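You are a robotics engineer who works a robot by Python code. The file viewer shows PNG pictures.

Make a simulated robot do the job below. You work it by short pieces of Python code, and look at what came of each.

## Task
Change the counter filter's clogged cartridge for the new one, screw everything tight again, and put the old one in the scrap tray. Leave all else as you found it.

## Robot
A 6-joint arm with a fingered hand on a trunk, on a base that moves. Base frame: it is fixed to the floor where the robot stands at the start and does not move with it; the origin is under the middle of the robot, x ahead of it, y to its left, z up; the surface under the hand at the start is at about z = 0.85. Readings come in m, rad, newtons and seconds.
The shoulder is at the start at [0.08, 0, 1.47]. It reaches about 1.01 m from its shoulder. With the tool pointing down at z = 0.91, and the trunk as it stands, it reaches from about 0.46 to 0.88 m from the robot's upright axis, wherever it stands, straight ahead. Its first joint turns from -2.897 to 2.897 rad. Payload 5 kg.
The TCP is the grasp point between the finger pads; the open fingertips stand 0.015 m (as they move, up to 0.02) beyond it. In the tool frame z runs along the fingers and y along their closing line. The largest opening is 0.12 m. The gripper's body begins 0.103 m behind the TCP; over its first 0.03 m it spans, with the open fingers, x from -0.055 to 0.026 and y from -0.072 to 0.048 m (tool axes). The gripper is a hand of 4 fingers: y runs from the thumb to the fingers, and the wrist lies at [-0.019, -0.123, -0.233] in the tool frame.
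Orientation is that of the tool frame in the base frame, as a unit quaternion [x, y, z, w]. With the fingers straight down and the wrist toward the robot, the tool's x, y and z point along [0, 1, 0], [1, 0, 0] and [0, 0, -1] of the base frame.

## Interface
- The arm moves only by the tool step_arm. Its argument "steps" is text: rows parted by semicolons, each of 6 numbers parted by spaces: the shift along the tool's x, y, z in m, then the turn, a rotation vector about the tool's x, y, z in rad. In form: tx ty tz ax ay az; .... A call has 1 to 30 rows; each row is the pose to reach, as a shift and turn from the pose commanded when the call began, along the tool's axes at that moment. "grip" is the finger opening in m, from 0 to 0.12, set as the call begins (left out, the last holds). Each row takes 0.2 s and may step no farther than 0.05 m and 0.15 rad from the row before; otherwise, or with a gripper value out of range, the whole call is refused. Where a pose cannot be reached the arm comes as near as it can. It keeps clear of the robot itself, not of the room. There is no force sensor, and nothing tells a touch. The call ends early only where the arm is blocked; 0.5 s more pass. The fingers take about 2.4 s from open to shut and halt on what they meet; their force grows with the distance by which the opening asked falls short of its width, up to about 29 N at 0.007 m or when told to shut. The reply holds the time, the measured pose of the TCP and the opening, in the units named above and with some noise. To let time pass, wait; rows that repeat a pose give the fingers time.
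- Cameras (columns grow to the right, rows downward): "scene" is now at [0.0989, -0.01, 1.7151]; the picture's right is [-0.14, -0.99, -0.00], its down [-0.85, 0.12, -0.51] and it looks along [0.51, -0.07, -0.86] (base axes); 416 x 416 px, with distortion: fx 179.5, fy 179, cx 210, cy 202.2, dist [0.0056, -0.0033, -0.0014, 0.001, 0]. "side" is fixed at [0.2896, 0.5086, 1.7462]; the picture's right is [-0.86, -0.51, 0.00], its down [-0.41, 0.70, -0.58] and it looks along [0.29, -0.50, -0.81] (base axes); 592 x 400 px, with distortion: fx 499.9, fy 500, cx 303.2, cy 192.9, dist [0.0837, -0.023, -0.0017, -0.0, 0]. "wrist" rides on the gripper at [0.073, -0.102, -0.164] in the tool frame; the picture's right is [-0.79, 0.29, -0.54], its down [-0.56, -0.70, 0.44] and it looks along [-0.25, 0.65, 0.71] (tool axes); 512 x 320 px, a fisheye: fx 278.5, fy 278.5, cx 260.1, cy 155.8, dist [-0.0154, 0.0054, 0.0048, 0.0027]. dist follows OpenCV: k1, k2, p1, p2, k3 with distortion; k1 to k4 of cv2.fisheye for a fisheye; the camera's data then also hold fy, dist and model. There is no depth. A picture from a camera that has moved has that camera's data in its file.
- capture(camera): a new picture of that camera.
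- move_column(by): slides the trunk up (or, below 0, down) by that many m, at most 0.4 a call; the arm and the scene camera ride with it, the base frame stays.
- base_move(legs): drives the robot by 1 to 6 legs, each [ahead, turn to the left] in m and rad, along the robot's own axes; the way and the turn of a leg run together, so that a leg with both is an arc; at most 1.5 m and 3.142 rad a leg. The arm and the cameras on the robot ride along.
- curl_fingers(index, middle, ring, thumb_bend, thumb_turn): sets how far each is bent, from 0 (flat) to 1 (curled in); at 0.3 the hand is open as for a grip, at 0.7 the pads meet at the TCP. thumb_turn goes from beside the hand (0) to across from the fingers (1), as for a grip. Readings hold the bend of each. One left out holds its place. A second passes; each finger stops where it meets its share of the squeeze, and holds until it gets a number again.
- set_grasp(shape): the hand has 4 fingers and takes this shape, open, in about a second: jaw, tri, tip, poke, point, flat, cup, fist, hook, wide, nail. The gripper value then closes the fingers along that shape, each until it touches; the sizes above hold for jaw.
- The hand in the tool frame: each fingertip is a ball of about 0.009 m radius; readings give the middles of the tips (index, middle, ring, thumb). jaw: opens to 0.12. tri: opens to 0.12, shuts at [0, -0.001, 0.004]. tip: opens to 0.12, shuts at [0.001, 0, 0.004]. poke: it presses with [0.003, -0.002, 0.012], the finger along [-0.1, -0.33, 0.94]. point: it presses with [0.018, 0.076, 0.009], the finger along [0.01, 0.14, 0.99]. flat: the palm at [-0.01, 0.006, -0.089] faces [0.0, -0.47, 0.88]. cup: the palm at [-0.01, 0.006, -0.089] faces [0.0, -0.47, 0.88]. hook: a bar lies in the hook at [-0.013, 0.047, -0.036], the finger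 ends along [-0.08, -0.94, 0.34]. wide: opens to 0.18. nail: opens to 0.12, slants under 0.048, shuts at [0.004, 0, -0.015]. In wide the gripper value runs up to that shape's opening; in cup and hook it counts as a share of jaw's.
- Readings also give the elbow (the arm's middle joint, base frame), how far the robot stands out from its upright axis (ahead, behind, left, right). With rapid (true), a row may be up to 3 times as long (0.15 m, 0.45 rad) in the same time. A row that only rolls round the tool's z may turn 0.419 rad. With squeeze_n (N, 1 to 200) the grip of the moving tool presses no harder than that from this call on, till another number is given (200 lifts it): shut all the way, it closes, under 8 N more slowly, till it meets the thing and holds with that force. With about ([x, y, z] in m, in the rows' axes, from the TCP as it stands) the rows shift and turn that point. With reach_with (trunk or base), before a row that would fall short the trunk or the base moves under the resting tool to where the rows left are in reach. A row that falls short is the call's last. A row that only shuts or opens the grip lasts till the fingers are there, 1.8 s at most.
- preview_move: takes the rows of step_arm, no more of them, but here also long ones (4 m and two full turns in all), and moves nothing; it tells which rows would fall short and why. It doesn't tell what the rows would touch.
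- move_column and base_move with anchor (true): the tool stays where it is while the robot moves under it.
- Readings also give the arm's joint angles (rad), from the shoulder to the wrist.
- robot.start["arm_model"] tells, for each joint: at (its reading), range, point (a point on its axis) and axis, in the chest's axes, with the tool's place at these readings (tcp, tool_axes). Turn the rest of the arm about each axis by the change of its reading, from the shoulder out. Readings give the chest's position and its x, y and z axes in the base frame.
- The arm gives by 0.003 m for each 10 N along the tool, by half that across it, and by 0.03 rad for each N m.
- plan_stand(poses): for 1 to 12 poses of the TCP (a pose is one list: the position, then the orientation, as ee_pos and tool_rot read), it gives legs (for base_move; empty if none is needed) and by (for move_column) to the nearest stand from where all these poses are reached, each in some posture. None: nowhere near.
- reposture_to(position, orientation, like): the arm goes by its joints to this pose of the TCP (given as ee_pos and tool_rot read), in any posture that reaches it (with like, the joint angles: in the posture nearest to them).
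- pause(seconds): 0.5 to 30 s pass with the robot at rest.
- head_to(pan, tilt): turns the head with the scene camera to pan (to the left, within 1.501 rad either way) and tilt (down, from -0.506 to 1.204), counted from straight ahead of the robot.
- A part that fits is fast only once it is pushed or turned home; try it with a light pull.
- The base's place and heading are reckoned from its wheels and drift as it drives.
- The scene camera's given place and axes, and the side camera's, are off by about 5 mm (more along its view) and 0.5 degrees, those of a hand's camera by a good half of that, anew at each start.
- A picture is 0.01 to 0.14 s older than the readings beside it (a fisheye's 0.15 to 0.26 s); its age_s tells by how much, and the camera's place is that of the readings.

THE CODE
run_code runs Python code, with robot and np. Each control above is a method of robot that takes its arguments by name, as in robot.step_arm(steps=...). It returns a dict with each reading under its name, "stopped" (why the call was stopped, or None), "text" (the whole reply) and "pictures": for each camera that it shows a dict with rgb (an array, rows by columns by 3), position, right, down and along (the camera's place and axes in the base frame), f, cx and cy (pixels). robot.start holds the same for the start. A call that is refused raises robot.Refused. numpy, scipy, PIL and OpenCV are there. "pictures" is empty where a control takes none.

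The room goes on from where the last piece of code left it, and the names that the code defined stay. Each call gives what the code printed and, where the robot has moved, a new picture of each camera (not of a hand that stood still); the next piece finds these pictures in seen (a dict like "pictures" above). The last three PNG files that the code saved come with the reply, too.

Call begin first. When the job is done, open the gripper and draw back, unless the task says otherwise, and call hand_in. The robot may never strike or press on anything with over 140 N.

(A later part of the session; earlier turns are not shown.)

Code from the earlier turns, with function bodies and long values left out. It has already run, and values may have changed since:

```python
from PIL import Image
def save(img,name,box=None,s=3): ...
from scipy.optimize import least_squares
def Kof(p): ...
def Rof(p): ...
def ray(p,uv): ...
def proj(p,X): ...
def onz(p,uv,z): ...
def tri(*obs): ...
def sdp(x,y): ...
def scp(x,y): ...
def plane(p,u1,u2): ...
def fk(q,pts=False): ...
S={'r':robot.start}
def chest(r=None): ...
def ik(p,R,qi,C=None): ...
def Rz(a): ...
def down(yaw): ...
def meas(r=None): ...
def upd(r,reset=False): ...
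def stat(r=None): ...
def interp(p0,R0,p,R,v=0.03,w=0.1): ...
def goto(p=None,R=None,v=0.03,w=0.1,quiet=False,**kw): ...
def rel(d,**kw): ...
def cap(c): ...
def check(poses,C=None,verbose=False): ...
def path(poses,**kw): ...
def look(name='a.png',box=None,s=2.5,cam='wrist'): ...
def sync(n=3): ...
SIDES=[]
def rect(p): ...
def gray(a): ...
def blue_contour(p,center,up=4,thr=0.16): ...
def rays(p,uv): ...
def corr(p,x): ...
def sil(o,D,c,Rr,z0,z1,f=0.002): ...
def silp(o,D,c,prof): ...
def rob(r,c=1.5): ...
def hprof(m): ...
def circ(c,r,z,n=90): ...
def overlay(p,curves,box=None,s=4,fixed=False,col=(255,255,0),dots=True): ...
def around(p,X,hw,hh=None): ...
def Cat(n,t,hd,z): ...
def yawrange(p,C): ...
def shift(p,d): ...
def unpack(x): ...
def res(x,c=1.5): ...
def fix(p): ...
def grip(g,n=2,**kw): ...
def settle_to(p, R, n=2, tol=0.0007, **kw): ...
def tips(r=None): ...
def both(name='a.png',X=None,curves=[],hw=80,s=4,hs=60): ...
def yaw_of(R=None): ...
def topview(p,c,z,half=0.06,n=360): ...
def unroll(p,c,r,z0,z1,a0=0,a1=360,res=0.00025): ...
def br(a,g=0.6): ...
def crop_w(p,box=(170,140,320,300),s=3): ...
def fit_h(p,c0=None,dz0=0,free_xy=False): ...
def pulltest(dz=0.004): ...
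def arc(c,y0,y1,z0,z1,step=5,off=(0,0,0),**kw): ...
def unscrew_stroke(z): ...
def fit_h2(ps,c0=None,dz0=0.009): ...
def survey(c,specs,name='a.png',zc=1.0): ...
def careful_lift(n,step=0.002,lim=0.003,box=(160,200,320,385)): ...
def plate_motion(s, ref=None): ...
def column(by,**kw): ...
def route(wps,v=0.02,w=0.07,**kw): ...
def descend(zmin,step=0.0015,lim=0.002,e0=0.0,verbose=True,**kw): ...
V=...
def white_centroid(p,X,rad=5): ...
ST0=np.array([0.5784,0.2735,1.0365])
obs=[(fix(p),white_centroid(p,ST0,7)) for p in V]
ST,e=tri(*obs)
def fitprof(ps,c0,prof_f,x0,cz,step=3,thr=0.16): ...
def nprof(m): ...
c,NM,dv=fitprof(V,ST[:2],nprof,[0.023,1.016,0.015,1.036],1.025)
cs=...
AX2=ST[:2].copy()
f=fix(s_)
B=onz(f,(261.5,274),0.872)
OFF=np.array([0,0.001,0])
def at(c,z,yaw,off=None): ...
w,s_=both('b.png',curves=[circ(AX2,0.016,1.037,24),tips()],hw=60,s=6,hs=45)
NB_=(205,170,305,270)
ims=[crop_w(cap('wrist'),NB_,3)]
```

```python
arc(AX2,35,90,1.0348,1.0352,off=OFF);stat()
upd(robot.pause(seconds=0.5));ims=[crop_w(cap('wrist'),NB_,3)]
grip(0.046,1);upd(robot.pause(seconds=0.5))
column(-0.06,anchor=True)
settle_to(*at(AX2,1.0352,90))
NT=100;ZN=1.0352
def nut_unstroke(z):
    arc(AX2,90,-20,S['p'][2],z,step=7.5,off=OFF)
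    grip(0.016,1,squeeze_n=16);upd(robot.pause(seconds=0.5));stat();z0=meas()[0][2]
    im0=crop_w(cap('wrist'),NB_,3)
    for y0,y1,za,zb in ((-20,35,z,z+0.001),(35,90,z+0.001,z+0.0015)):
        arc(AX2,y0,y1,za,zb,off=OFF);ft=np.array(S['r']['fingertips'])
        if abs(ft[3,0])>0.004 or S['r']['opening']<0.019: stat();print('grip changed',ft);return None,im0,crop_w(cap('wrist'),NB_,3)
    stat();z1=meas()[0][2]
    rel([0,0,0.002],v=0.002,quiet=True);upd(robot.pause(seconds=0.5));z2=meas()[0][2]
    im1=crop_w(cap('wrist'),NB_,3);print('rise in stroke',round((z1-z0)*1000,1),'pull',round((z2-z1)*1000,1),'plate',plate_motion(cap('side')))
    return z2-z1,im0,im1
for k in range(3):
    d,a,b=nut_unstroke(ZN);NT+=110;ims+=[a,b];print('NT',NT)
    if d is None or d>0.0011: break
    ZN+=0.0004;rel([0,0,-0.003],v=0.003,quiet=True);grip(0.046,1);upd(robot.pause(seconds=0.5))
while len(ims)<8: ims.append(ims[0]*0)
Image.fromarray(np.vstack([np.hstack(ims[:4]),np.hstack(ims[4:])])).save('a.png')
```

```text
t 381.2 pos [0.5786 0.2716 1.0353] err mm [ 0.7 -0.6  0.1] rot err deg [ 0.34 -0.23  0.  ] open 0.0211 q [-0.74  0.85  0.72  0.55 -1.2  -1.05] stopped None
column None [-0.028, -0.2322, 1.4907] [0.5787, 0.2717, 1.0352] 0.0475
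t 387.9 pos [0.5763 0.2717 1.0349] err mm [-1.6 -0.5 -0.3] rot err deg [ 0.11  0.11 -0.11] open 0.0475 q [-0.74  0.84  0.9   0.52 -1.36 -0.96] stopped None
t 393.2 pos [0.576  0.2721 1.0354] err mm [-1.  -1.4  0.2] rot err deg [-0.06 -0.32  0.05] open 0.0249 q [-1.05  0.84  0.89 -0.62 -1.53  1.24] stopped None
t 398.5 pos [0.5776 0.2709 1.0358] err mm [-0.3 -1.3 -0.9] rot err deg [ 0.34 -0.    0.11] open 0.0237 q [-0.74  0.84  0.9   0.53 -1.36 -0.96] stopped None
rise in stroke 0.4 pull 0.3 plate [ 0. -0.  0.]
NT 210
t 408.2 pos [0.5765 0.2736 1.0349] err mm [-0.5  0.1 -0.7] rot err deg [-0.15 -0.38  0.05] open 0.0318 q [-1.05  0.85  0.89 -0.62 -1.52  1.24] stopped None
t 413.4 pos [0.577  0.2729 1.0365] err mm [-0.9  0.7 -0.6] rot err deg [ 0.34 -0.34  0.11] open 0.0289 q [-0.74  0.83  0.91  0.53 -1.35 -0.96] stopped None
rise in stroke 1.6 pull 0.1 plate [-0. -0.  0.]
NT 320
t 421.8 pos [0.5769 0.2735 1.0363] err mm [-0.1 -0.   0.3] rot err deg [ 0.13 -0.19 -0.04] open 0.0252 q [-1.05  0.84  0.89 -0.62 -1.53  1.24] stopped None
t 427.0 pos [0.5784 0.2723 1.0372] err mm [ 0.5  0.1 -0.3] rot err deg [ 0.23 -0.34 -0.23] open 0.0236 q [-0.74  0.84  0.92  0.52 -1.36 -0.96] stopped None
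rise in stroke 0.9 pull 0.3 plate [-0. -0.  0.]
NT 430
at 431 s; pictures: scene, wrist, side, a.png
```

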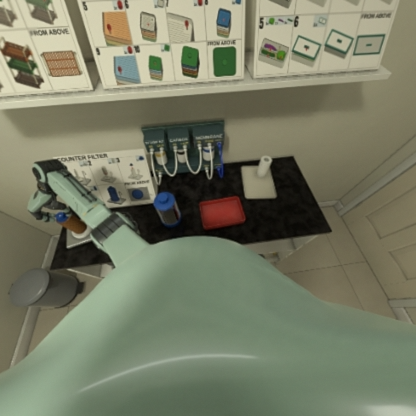

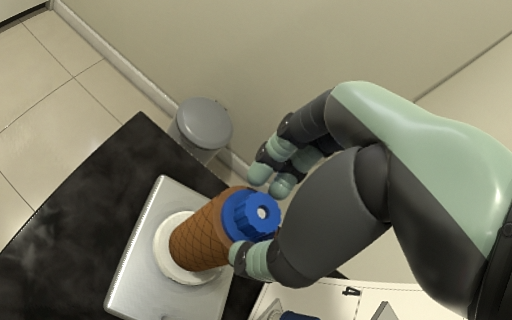

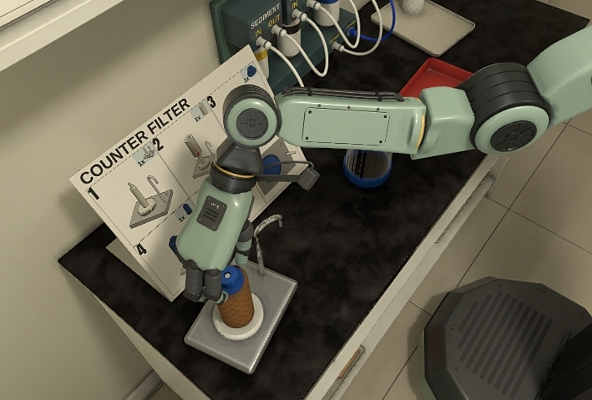

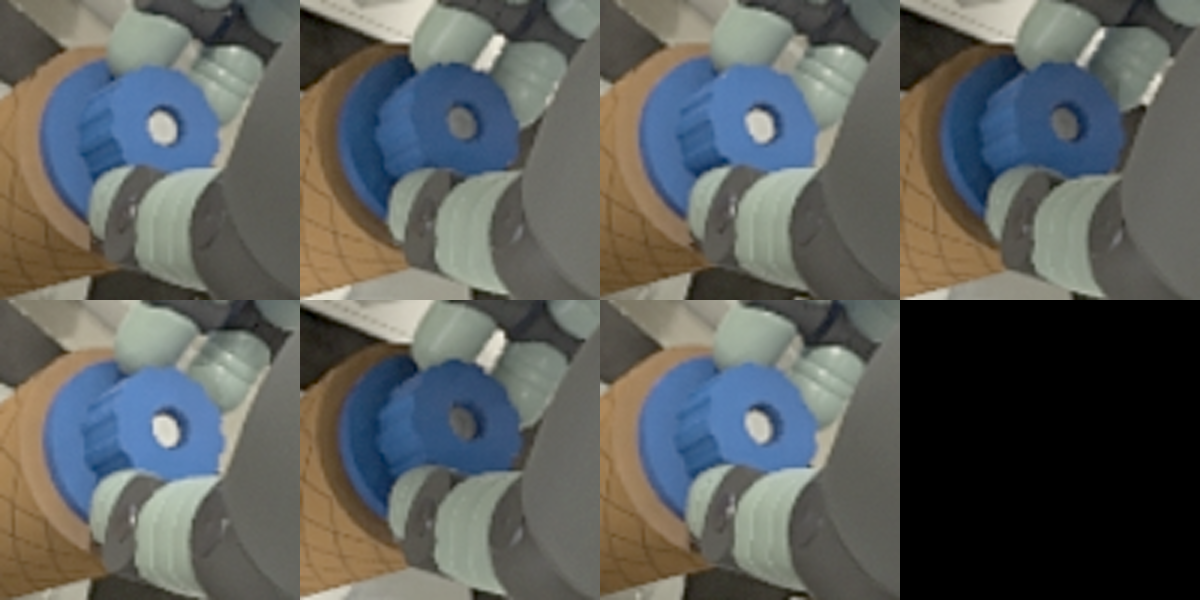

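```python
def boss_xy(p,c0=None):
    # filter axis from the cartridge-independent stud centroid
    c0=AX2 if c0 is None else c0
    return onz(fix(p),white_centroid(p,[*c0,1.0361],6),1.0361)[:2]
def nut_dz(p,c=None,dz0=0.001):
    c=boss_xy(p) if c is None else c
    q=fix(p);D=rays(p,blue_contour(p,[*c,1.025+dz0],thr=0.14)[::2])@Rof(q).T
    best=None
    for d0 in (dz0-0.002,dz0,dz0+0.002):
        s=least_squares(lambda x: rob(silp(q['position'],D,c,nprof(NM+np.array([0,x[0],0,x[0]])))/0.0004,1.0),[d0],x_scale=0.001)
        if best is None or s.cost<best.cost: best=s
    return round(best.x[0]*1000,2)
print([nut_dz(v) for v in V],'now',nut_dz(cap('wrist')),'side ref',nut_dz(SIDES[0],AX2) if 0 else '',nut_dz(cap('side'),AX2))
ZN=1.0378;ims=[]
for k in range(3):
    d,a,b=nut_unstroke(ZN);NT+=110;ims+=[a,b];print('NT',NT)
    if d is None or d>0.0011: break
    ZN+=0.0004;rel([0,0,-0.003],v=0.003,quiet=True);grip(0.046,1);upd(robot.pause(seconds=0.5));print('dz',nut_dz(cap('wrist'),dz0=0.002),nut_dz(cap('side'),AX2,0.002))
while len(ims)<6: ims.append(ims[0]*0)
Image.fromarray(np.vstack([np.hstack(ims[0::2]),np.hstack(ims[1::2])])).save('a.png')
```

```text
[np.float64(-0.38), np.float64(-0.1), np.float64(0.08), np.float64(-0.13), np.float64(-0.37)] now 1.75 side ref  3.58
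t 436.1 pos [0.5756 0.2733 1.0374] err mm [-1.4 -0.2 -0.4] rot err deg [-0.03 -0.16 -0.04] open 0.026 q [-1.05  0.85  0.89 -0.62 -1.53  1.24] stopped None
t 441.2 pos [0.5759 0.2728 1.0386] err mm [-2.   0.6 -0.7] rot err deg [0. 0. 0.] open 0.0234 q [-0.74  0.84  0.91  0.52 -1.36 -0.96] stopped None
rise in stroke 1.2 pull 0.2 plate [-0.  0.  0.]
NT 540
dz 1.74 3.73
t 450.3 pos [0.576  0.2727 1.038 ] err mm [-1.  -0.8 -0.2] rot err deg [ 0.13 -0.19  0.21] open 0.0252 q [-1.05  0.84  0.9  -0.61 -1.53  1.23] stopped None
t 455.3 pos [0.578  0.2737 1.0386] err mm [ 0.1  1.5 -1.1] rot err deg [ 0.11 -0.    0.23] open 0.0238 q [-0.74  0.84  0.9   0.53 -1.36 -0.96] stopped None
rise in stroke 0.6 pull 0.3 plate [-0.1 -0.   0.1]
NT 650
dz 1.9 4.4
t 464.2 pos [0.5749 0.2732 1.0379] err mm [-2.1 -0.3 -0.7] rot err deg [-0.03 -0.16  0.21] open 0.0227 q [-1.05  0.84  0.9  -0.62 -1.53  1.23] stopped None
t 469.4 pos [0.5778 0.2715 1.0391] err mm [-0.1 -0.7 -1. ] rot err deg [ 0.23 -0.34  0.23] open 0.0221 q [-0.74  0.84  0.92  0.52 -1.36 -0.96] stopped None
rise in stroke 1.2 pull 0.1 plate [-0.1  0.   0.1]
NT 760
dz 2.28 4.9
at 473 s; pictures: scene, wrist, side, a.png
```

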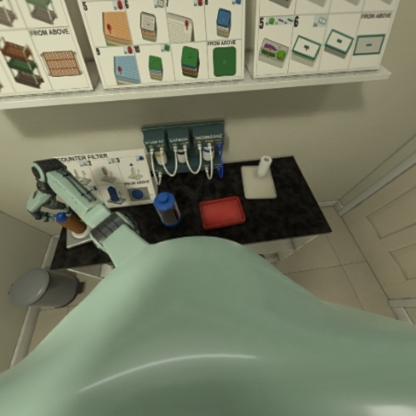

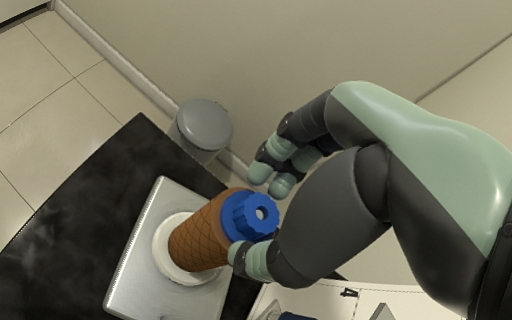

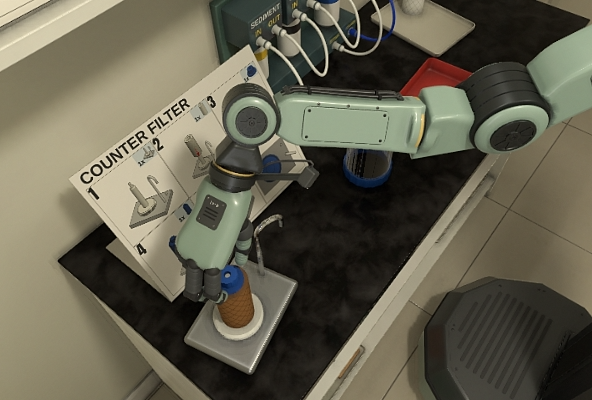

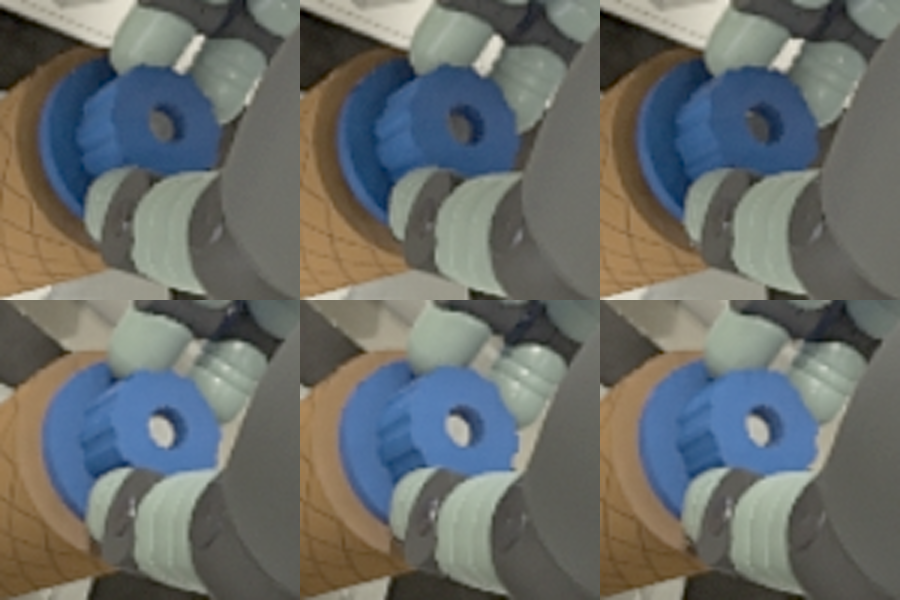

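```python
ims=[]
for k in range(4):
    d,a,b=nut_unstroke(ZN);NT+=110;ims+=[a,b];print('NT',NT)
    if d is None or d>0.0011: break
    ZN+=0.0004;rel([0,0,-0.003],v=0.003,quiet=True);grip(0.046,1);upd(robot.pause(seconds=0.5));print('dz',nut_dz(cap('wrist'),dz0=0.003),nut_dz(cap('side'),AX2,0.005))
Image.fromarray(np.vstack([np.hstack(ims[0::2]),np.hstack(ims[1::2])])).save('a.png')
```

```text
t 478.2 pos [0.5748 0.2737 1.0396] err mm [-2.2  0.2  0.6] rot err deg [-0.08 -0.48  0.3 ] open 0.025 q [-1.05  0.84  0.9  -0.62 -1.54  1.23] stopped None
t 483.5 pos [0.5769 0.273  1.0395] err mm [-1.   0.8 -1. ] rot err deg [ 0.23 -0.    0.11] open 0.0243 q [-0.74  0.84  0.92  0.52 -1.37 -0.95] stopped None
rise in stroke -0.1 pull 0.2 plate [-0.1  0.   0.1]
NT 870
dz 2.56 5.53
t 492.2 pos [0.5755 0.2725 1.039 ] err mm [-1.5 -1.  -0.4] rot err deg [ 0.13 -0.19  0.21] open 0.026 q [-1.05  0.85  0.9  -0.62 -1.54  1.23] stopped None
t 497.4 pos [0.5769 0.2725 1.0395] err mm [-1.   0.3 -1.4] rot err deg [-0.23 -0.23  0.  ] open 0.0233 q [-0.74  0.84  0.92  0.52 -1.37 -0.95] stopped None
rise in stroke 0.5 pull 0.2 plate [-0.1  0.   0.1]
NT 980
dz 2.73 5.83
t 506.9 pos [0.5766 0.2724 1.0385] err mm [-0.4 -1.1 -1.3] rot err deg [ 0.19  0.13 -0.04] open 0.022 q [-1.05  0.85  0.9  -0.61 -1.54  1.23] stopped None
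t 512.0 pos [0.5777 0.2718 1.0406] err mm [-0.2 -0.4 -0.7] rot err deg [ 0.11 -0.11  0.11] open 0.0224 q [-0.74  0.84  0.92  0.52 -1.37 -0.95] stopped None
rise in stroke 2.1 pull 0.2 plate [-0.1  0.   0.1]
NT 1090
dz 2.98 6.32
t 522.0 pos [0.5758 0.2738 1.0417] err mm [-1.2  0.3  1.5] rot err deg [ 0.13 -0.19 -0.11] open 0.0233 q [-1.05  0.85  0.9  -0.62 -1.54  1.24] stopped None
t 527.0 pos [0.5779 0.2718 1.0405] err mm [-0.  -0.4 -1.2] rot err deg [ 0.23 -0.11  0.11] open 0.0237 q [-0.74  0.84  0.92  0.52 -1.37 -0.96] stopped None
rise in stroke -1.2 pull 0.4 plate [-0.1  0.   0.1]
NT 1200
dz 3.42 6.5
at 531 s; pictures: scene, wrist, side, a.png
```

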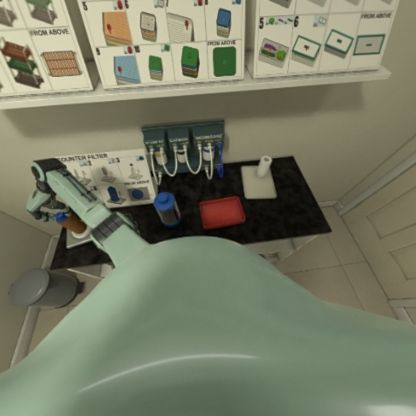

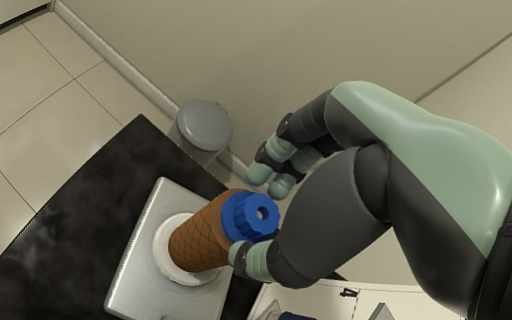

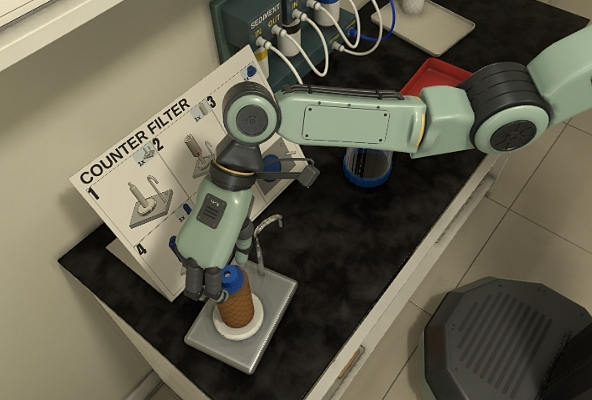

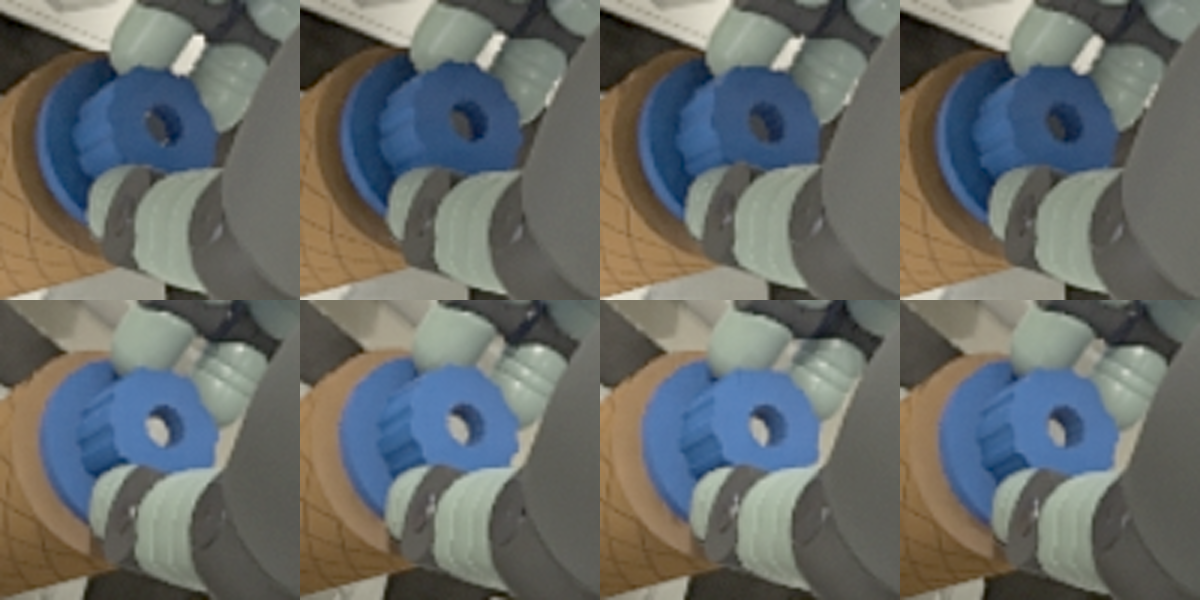

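```python
ims=[]
for k in range(4):
    d,a,b=nut_unstroke(ZN);NT+=110;ims+=[a,b];print('NT',NT)
    if d is None or d>0.0011: break
    ZN+=0.0004;rel([0,0,-0.003],v=0.003,quiet=True);grip(0.046,1);upd(robot.pause(seconds=0.5));print('dz',nut_dz(cap('wrist'),dz0=0.004),nut_dz(cap('side'),AX2,0.007))
Image.fromarray(np.vstack([np.hstack(ims[0::2]),np.hstack(ims[1::2])])).save('a.png')
```

```text
t 536.1 pos [0.5749 0.2732 1.0399] err mm [-2.1 -0.3 -0.7] rot err deg [0.   0.   0.21] open 0.0252 q [-1.05  0.85  0.91 -0.61 -1.54  1.23] stopped None
t 541.2 pos [0.5769 0.2728 1.0417] err mm [-1.   0.6 -0.4] rot err deg [ 0.23 -0.11 -0.11] open 0.0246 q [-0.74  0.84  0.92  0.52 -1.37 -0.95] stopped None
rise in stroke 1.8 pull 0.3 plate [-0.1  0.   0.1]
NT 1310
dz 3.59 6.86
t 551.0 pos [0.5749 0.2733 1.0399] err mm [-2.1 -0.2 -1.1] rot err deg [ 0.07 -0.09  0.05] open 0.0254 q [-1.05  0.85  0.9  -0.61 -1.54  1.23] stopped None
t 556.1 pos [0.5788 0.2725 1.0416] err mm [ 0.9  0.3 -0.9] rot err deg [-0.   -0.23  0.  ] open 0.024 q [-0.74  0.84  0.93  0.52 -1.37 -0.95] stopped None
rise in stroke 1.7 pull 0.2 plate [-0.1  0.1  0.1]
NT 1420
dz 3.77 7.05
t 565.2 pos [0.5747 0.2732 1.0412] err mm [-2.3 -0.3 -0.2] rot err deg [-0.09 -0.07  0.21] open 0.0229 q [-1.05  0.84  0.91 -0.62 -1.54  1.23] stopped None
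t 570.2 pos [0.5774 0.2714 1.0433] err mm [-0.5 -0.8  0.4] rot err deg [ 0.11 -0.11  0.11] open 0.0227 q [-0.74  0.84  0.93  0.52 -1.38 -0.95] stopped None
rise in stroke 2.1 pull 1.2 plate [-0.2  0.1  0.1]
NT 1530
at 571 s; pictures: scene, wrist, side, a.png
```

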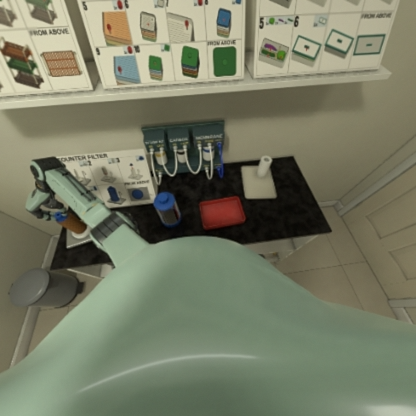

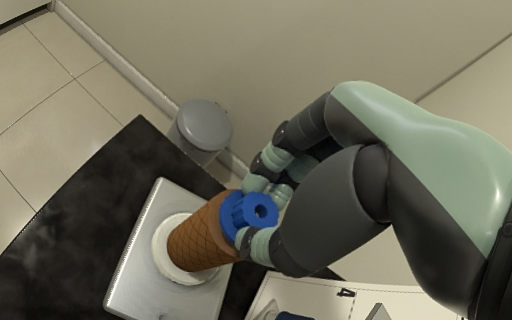

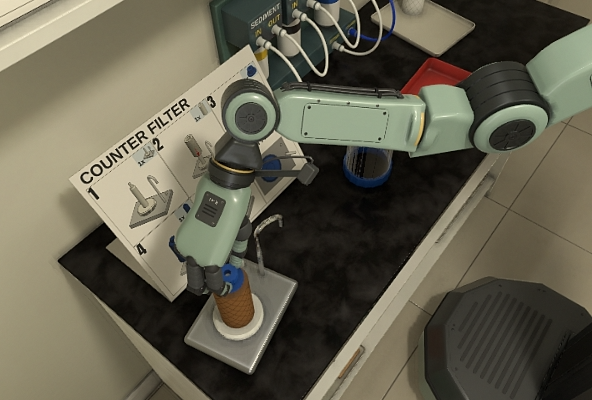

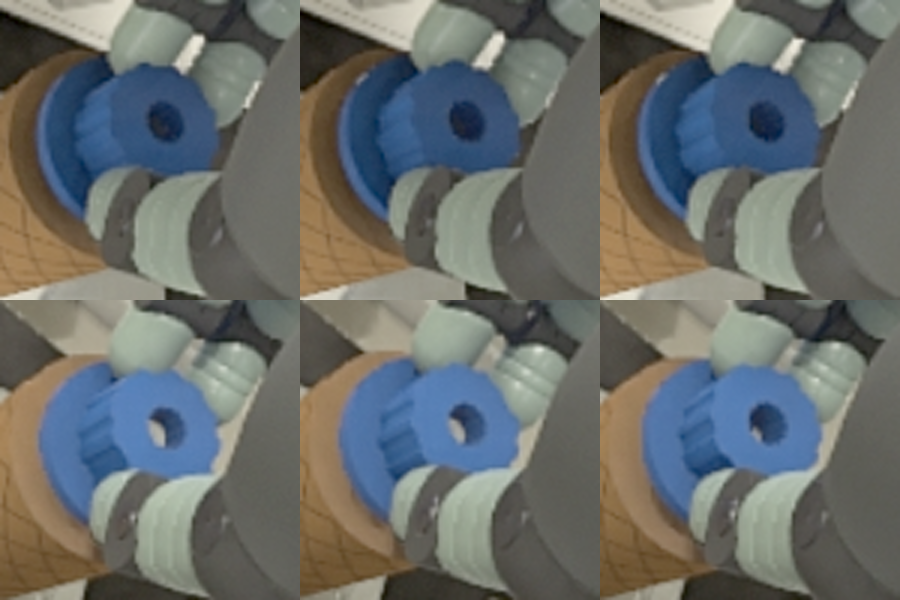

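```python
I=careful_lift(8,0.0025,0.0025)
print(S['r']['fingertips'])
Image.fromarray(np.vstack([np.hstack([crop_w(a,NB_,3) for a,b in I[-4:]]),np.hstack([crop_w(b,(195,240,270,315),4) for a,b in I[-4:]])])).save('a.png')
```

```text
t 572.0 pos [0.5758 0.2732 1.0469] err mm [-2.1  1.  -0.5] rot err deg [ 0.11 -0.11  0.11] open 0.0226 q [-0.74  0.84  0.94  0.52 -1.39 -0.94] stopped None
t 572.5 pos [0.5763 0.2721 1.05  ] err mm [-1.6 -0.1  0.1] rot err deg [ 0.11 -0.11  0.  ] open 0.0226 q [-0.74  0.84  0.94  0.52 -1.39 -0.94] stopped None
t 573.0 pos [0.577  0.2709 1.0522] err mm [-0.9 -1.3 -0.2] rot err deg [-0.   -0.11 -0.11] open 0.0226 q [-0.74  0.84  0.95  0.52 -1.4  -0.93] stopped None
t 573.8 pos [0.5756 0.2725 1.0557] err mm [-2.3  0.3  0.8] rot err deg [ 0.    0.   -0.11] open 0.0226 q [-0.74  0.84  0.96  0.52 -1.4  -0.93] stopped None
t 574.4 pos [0.5769 0.2722 1.0573] err mm [-1.   0.  -0.1] rot err deg [ 0.    0.   -0.11] open 0.0226 q [-0.74  0.84  0.96  0.52 -1.41 -0.93] stopped None
t 575.1 pos [0.5749 0.2726 1.0607] err mm [-3.   0.4  0.8] rot err deg [ 0.    0.   -0.11] open 0.0226 q [-0.74  0.84  0.97  0.52 -1.42 -0.92] stopped None
t 575.6 pos [0.5764 0.2715 1.0632] err mm [-1.5 -0.7  0.8] rot err deg [ 0.    0.   -0.11] open 0.0228 q [-0.74  0.84  0.97  0.52 -1.42 -0.92] stopped None
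t 576.2 pos [0.5759 0.2729 1.0643] err mm [-2.   0.7 -0.6] rot err deg [ 0.    0.   -0.11] open 0.0228 q [-0.74  0.85  0.97  0.52 -1.43 -0.92] stopped None
[[0.0109, 0.0199, 0.0048], [-0.0122, 0.0198, 0.0059], [-0.0331, -0.0059, -0.0772], [-0.0004, -0.0229, 0.0038]]
at 576 s; pictures: scene, wrist, side, a.png
```

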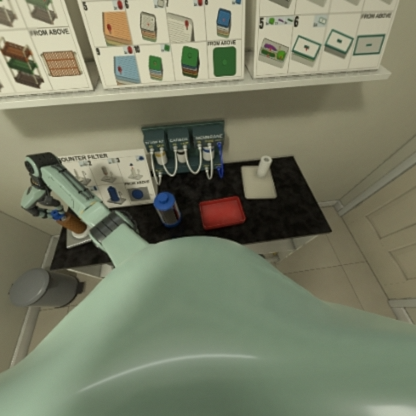

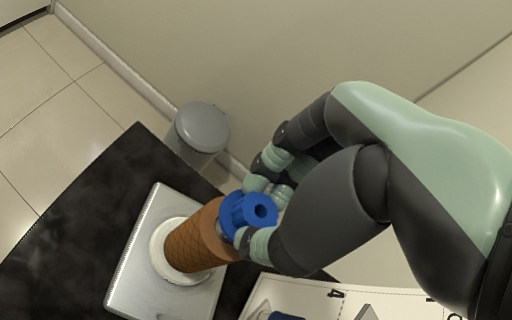

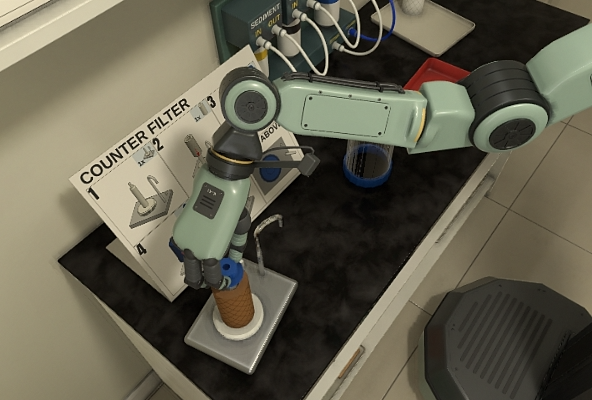

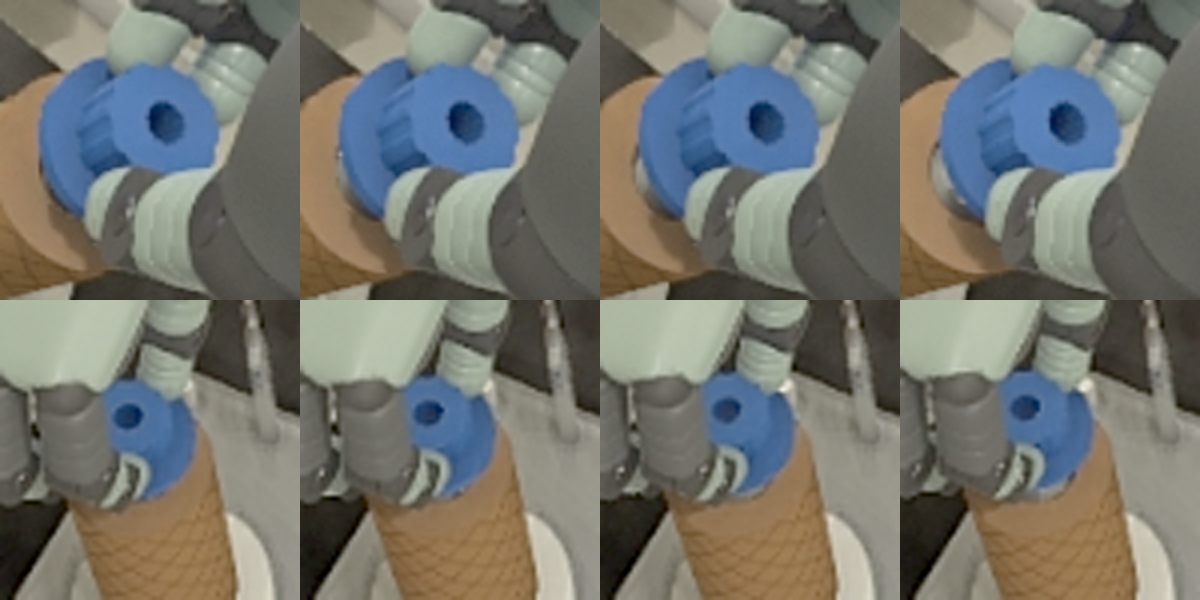

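```python
W_NUT_HELD=cap('wrist');W_NUT_HELD['ee']=meas()
PN=np.array([0.485,0.03])
goto(*at(AX2,1.10,90),v=0.01,quiet=True)
route([at(AX2,1.10,45),at([0.50,0.14],1.09,30),at(PN,1.03,25),at(PN,0.90,25)],v=0.02)
both('a.png',hw=90,s=4,hs=70)
goto(*at(PN,0.881,25),v=0.005)
ok=descend(0.864,step=0.001,lim=0.0018);stat()
both('b.png',hw=60,s=6,hs=40);
```

```text
t 584.9 pos [0.4824 0.0292 0.8997] err mm [-1.7 -0.4 -0.3] rot err deg [-0.1   0.06 -0.09] open 0.0228 q [-0.67  0.02  1.8  -0.08 -1.18  0.12] stopped None
t 586.4 pos [0.4821 0.0277 0.881 ] err mm [-2.  -1.9  0. ] rot err deg [-0.19  0.12 -0.09] open 0.0228 q [-0.67  0.02  1.76 -0.08 -1.13  0.13] stopped None
contact [(np.float64(0.8798), np.float64(-0.2)), (np.float64(0.8779), np.float64(-1.1)), (np.float64(0.8769), np.float64(-1.1)), (np.float64(0.877), np.float64(0.0)), (np.float64(0.8759), np.float64(-0.1)), (np.float64(0.8746), np.float64(-0.4)), (np.float64(0.874), np.float64(0.0)), (np.float64(0.8728), np.float64(-0.2)), (np.float64(0.8714), np.float64(-0.6)), (np.float64(0.8701), np.float64(-0.9)), (np.float64(0.8696), np.float64(-0.4)), (np.float64(0.8698), np.float64(0.8)), (np.float64(0.8697), np.float64(1.7)), (np.float64(0.8697), np.float64(2.7))]
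t 595.7 pos [0.4834 0.0295 0.8697] err mm [-0.7 -0.1  2.7] rot err deg [ 0.04 -0.16 -0.09] open 0.0231 q [-0.67  0.01  1.72 -0.08 -1.09  0.13] stopped None
at 596 s; pictures: scene, wrist, side, a.png, b.png
```

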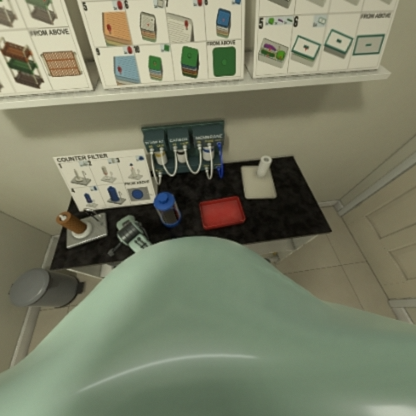

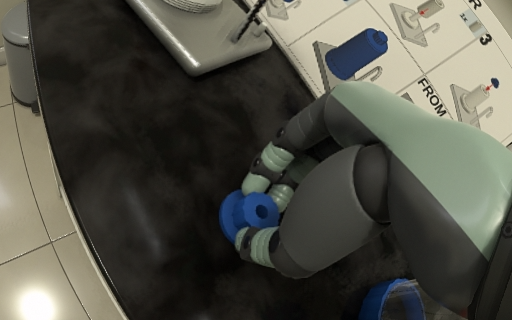

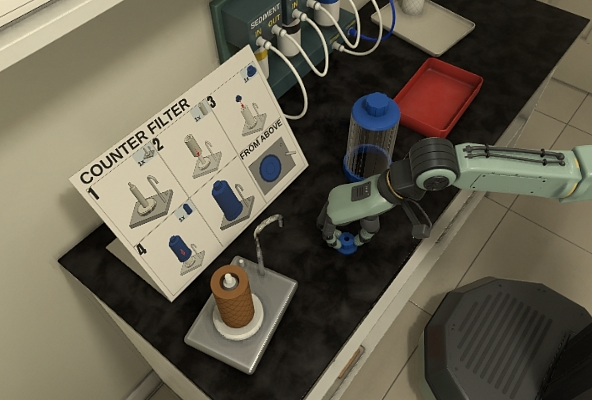

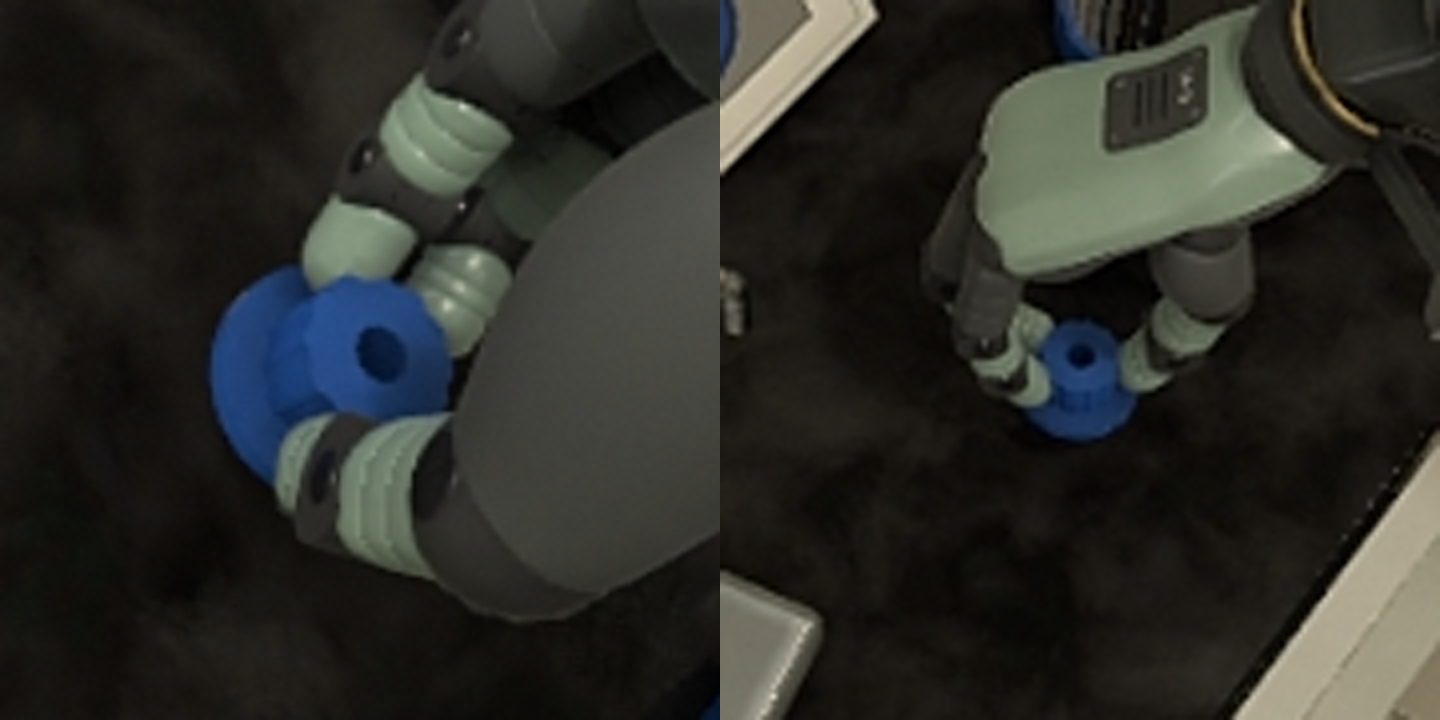

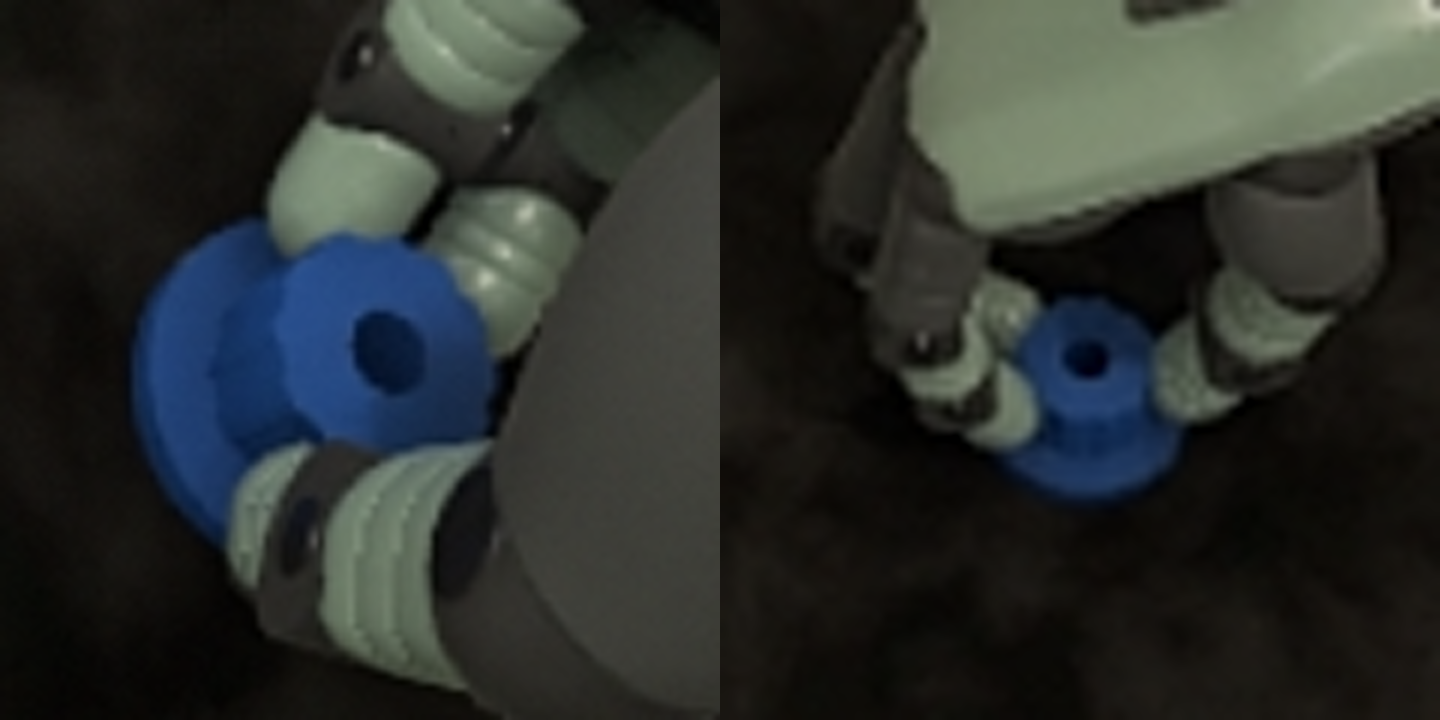

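```python
rel([0,0,0.002],v=0.002,quiet=True)
grip(0.05,1);upd(robot.pause(seconds=0.5));stat();NUT_PLACE=(S['p'].copy(),S['R'].copy())
rel([0,0,0.05],v=0.01,quiet=True);wn=look('b.png',(150,150,300,300),4)
goto(*at(PN,1.085,25),v=0.03,quiet=True)
grip(0.09,1)
route([at([0.52,0.15],1.09,35)])
V=survey(AX2,[(45,(-0.035,-0.04),1.08),(20,(-0.02,0.01),1.075)])
ims=[overlay(p,[],around(p,[*AX2,1.01],45),6) for p in V]+[overlay(S['s'],[],around(S['s'],[*AX2,1.01],27),10)]
Image.fromarray(np.hstack(ims)).save('a.png')
```

```text
t 598.9 pos [0.4825 0.0294 0.8684] err mm [-1.6 -0.2 -0.6] rot err deg [-0.19  0.12 -0.09] open 0.0514 q [-0.67  0.01  1.72 -0.08 -1.09  0.13] stopped None
t 605.8 pos [0.5177 0.1479 1.0884] err mm [-1.5 -1.5 -1.6] rot err deg [-0.15 -0.05  0.23] open 0.0891 q [-0.8   0.41  1.85 -0.04 -1.62  0.05] stopped None
at 610 s; pictures: scene, wrist, side, b.png, a.png
```

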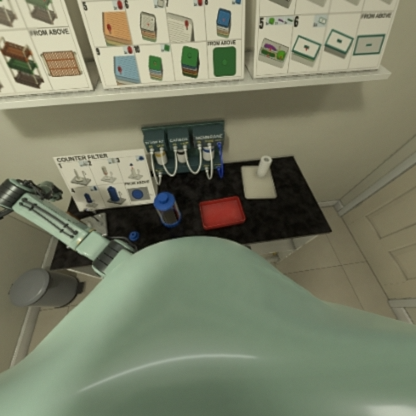

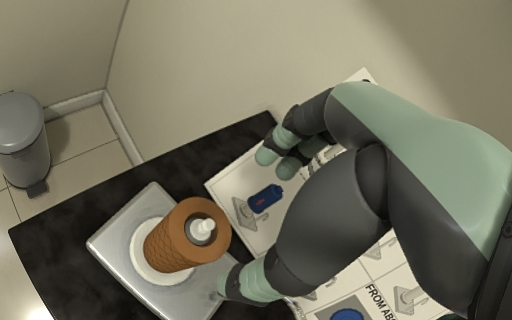

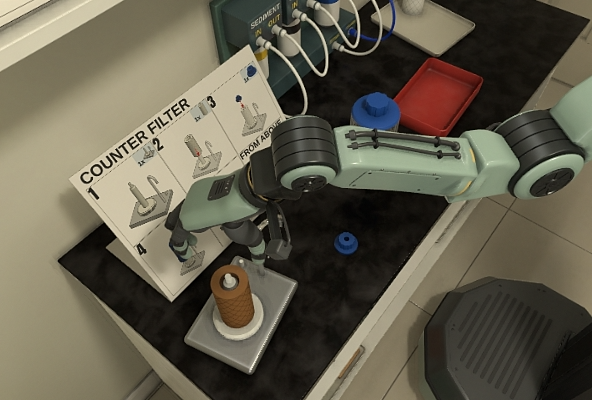

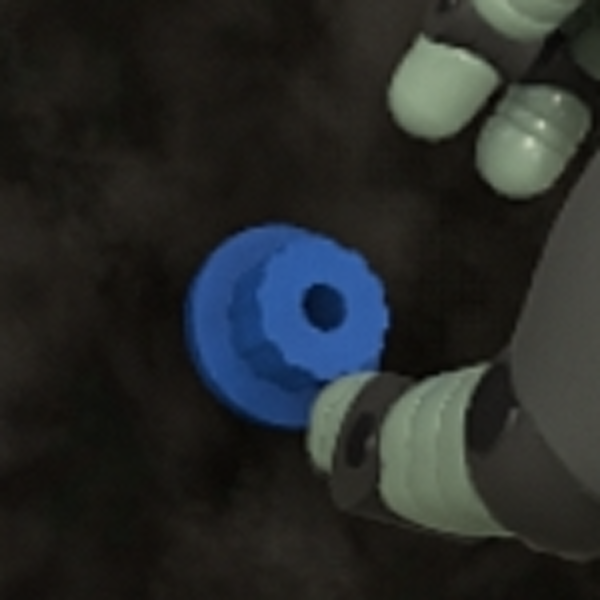

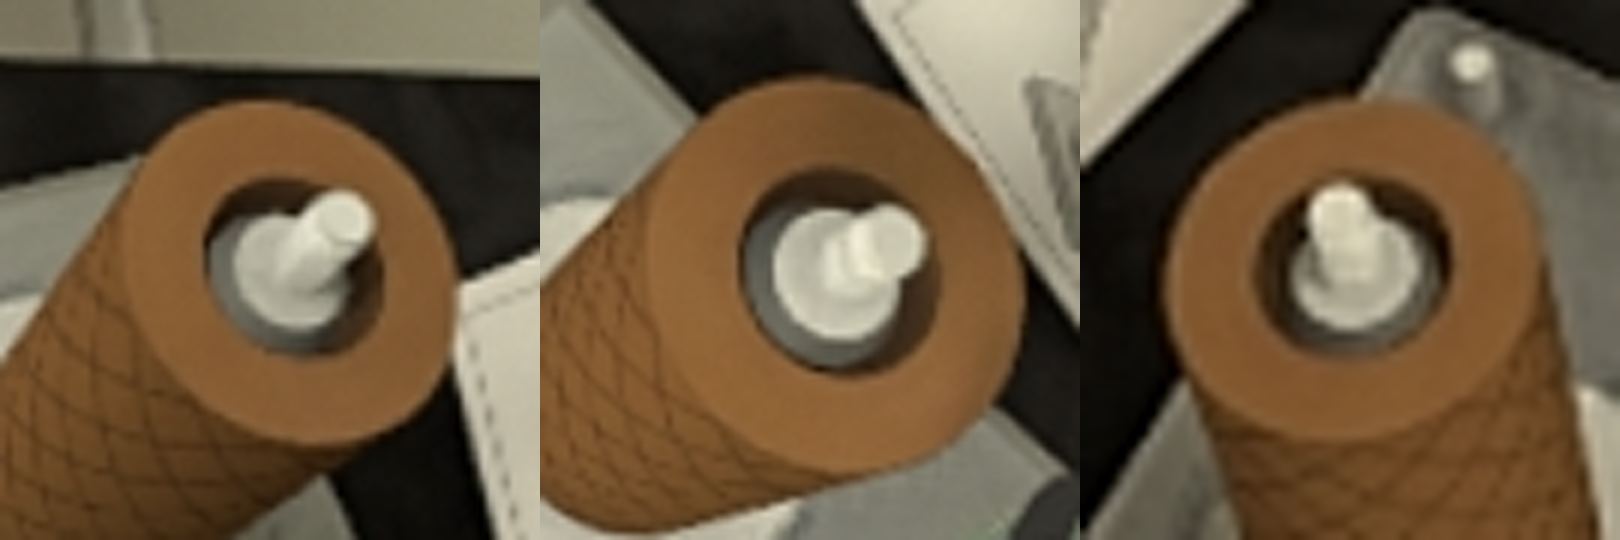

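```python
settle_to(*at(AX2,1.06,25))
goto(*at(AX2,0.998,25),v=0.01)
grip(0.047,2,squeeze_n=14);upd(robot.pause(seconds=0.5));stat();print(S['r']['fingertips'])
W_OLD0,_=both('a.png',hw=80,s=4,hs=60)
I=careful_lift(3,0.002,0.003)
both('b.png',hw=80,s=4,hs=60);
```

```text
t 613.1 pos [0.5766 0.2741 1.0606] err mm [-0.4  1.3  0.6] rot err deg [ 0.1  -0.06 -0.09] open 0.0891 q [-0.93  0.68  1.29 -0.23 -1.36  0.36] stopped None
t 614.9 pos [0.5755 0.2715 0.9984] err mm [-1.5 -1.3  0.4] rot err deg [-0.06 -0.1  -0.09] open 0.0891 q [-0.93  0.64  1.18 -0.24 -1.21  0.39] stopped None
t 617.3 pos [0.5766 0.273  0.9989] err mm [-0.4  0.2  0.9] rot err deg [ 0.1  -0.06 -0.09] open 0.0509 q [-0.93  0.64  1.17 -0.24 -1.21  0.39] stopped None
[[0.0118, 0.0356, 0.0052], [-0.0112, 0.0332, 0.0038], [-0.0327, -0.0074, -0.077], [-0.0002, -0.0359, 0.0021]]
t 618.5 pos [0.5765 0.272  1.0012] err mm [-0.5 -0.8  1.2] rot err deg [ 0.1  -0.06 -0.09] open 0.0507 q [-0.93  0.64  1.18 -0.24 -1.22  0.39] stopped None
t 619.1 pos [0.5768 0.2718 1.0021] err mm [-0.2 -1.   0.1] rot err deg [ 0.1  -0.06 -0.09] open 0.0507 q [-0.93  0.64  1.18 -0.24 -1.22  0.39] stopped None
t 619.8 pos [0.5776 0.273  1.0054] err mm [0.6 0.2 1.4] rot err deg [ 0.1  -0.06 -0.09] open 0.0507 q [-0.93  0.64  1.18 -0.24 -1.23  0.39] stopped None
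at 620 s; pictures: scene, wrist, side, a.png, b.png
```

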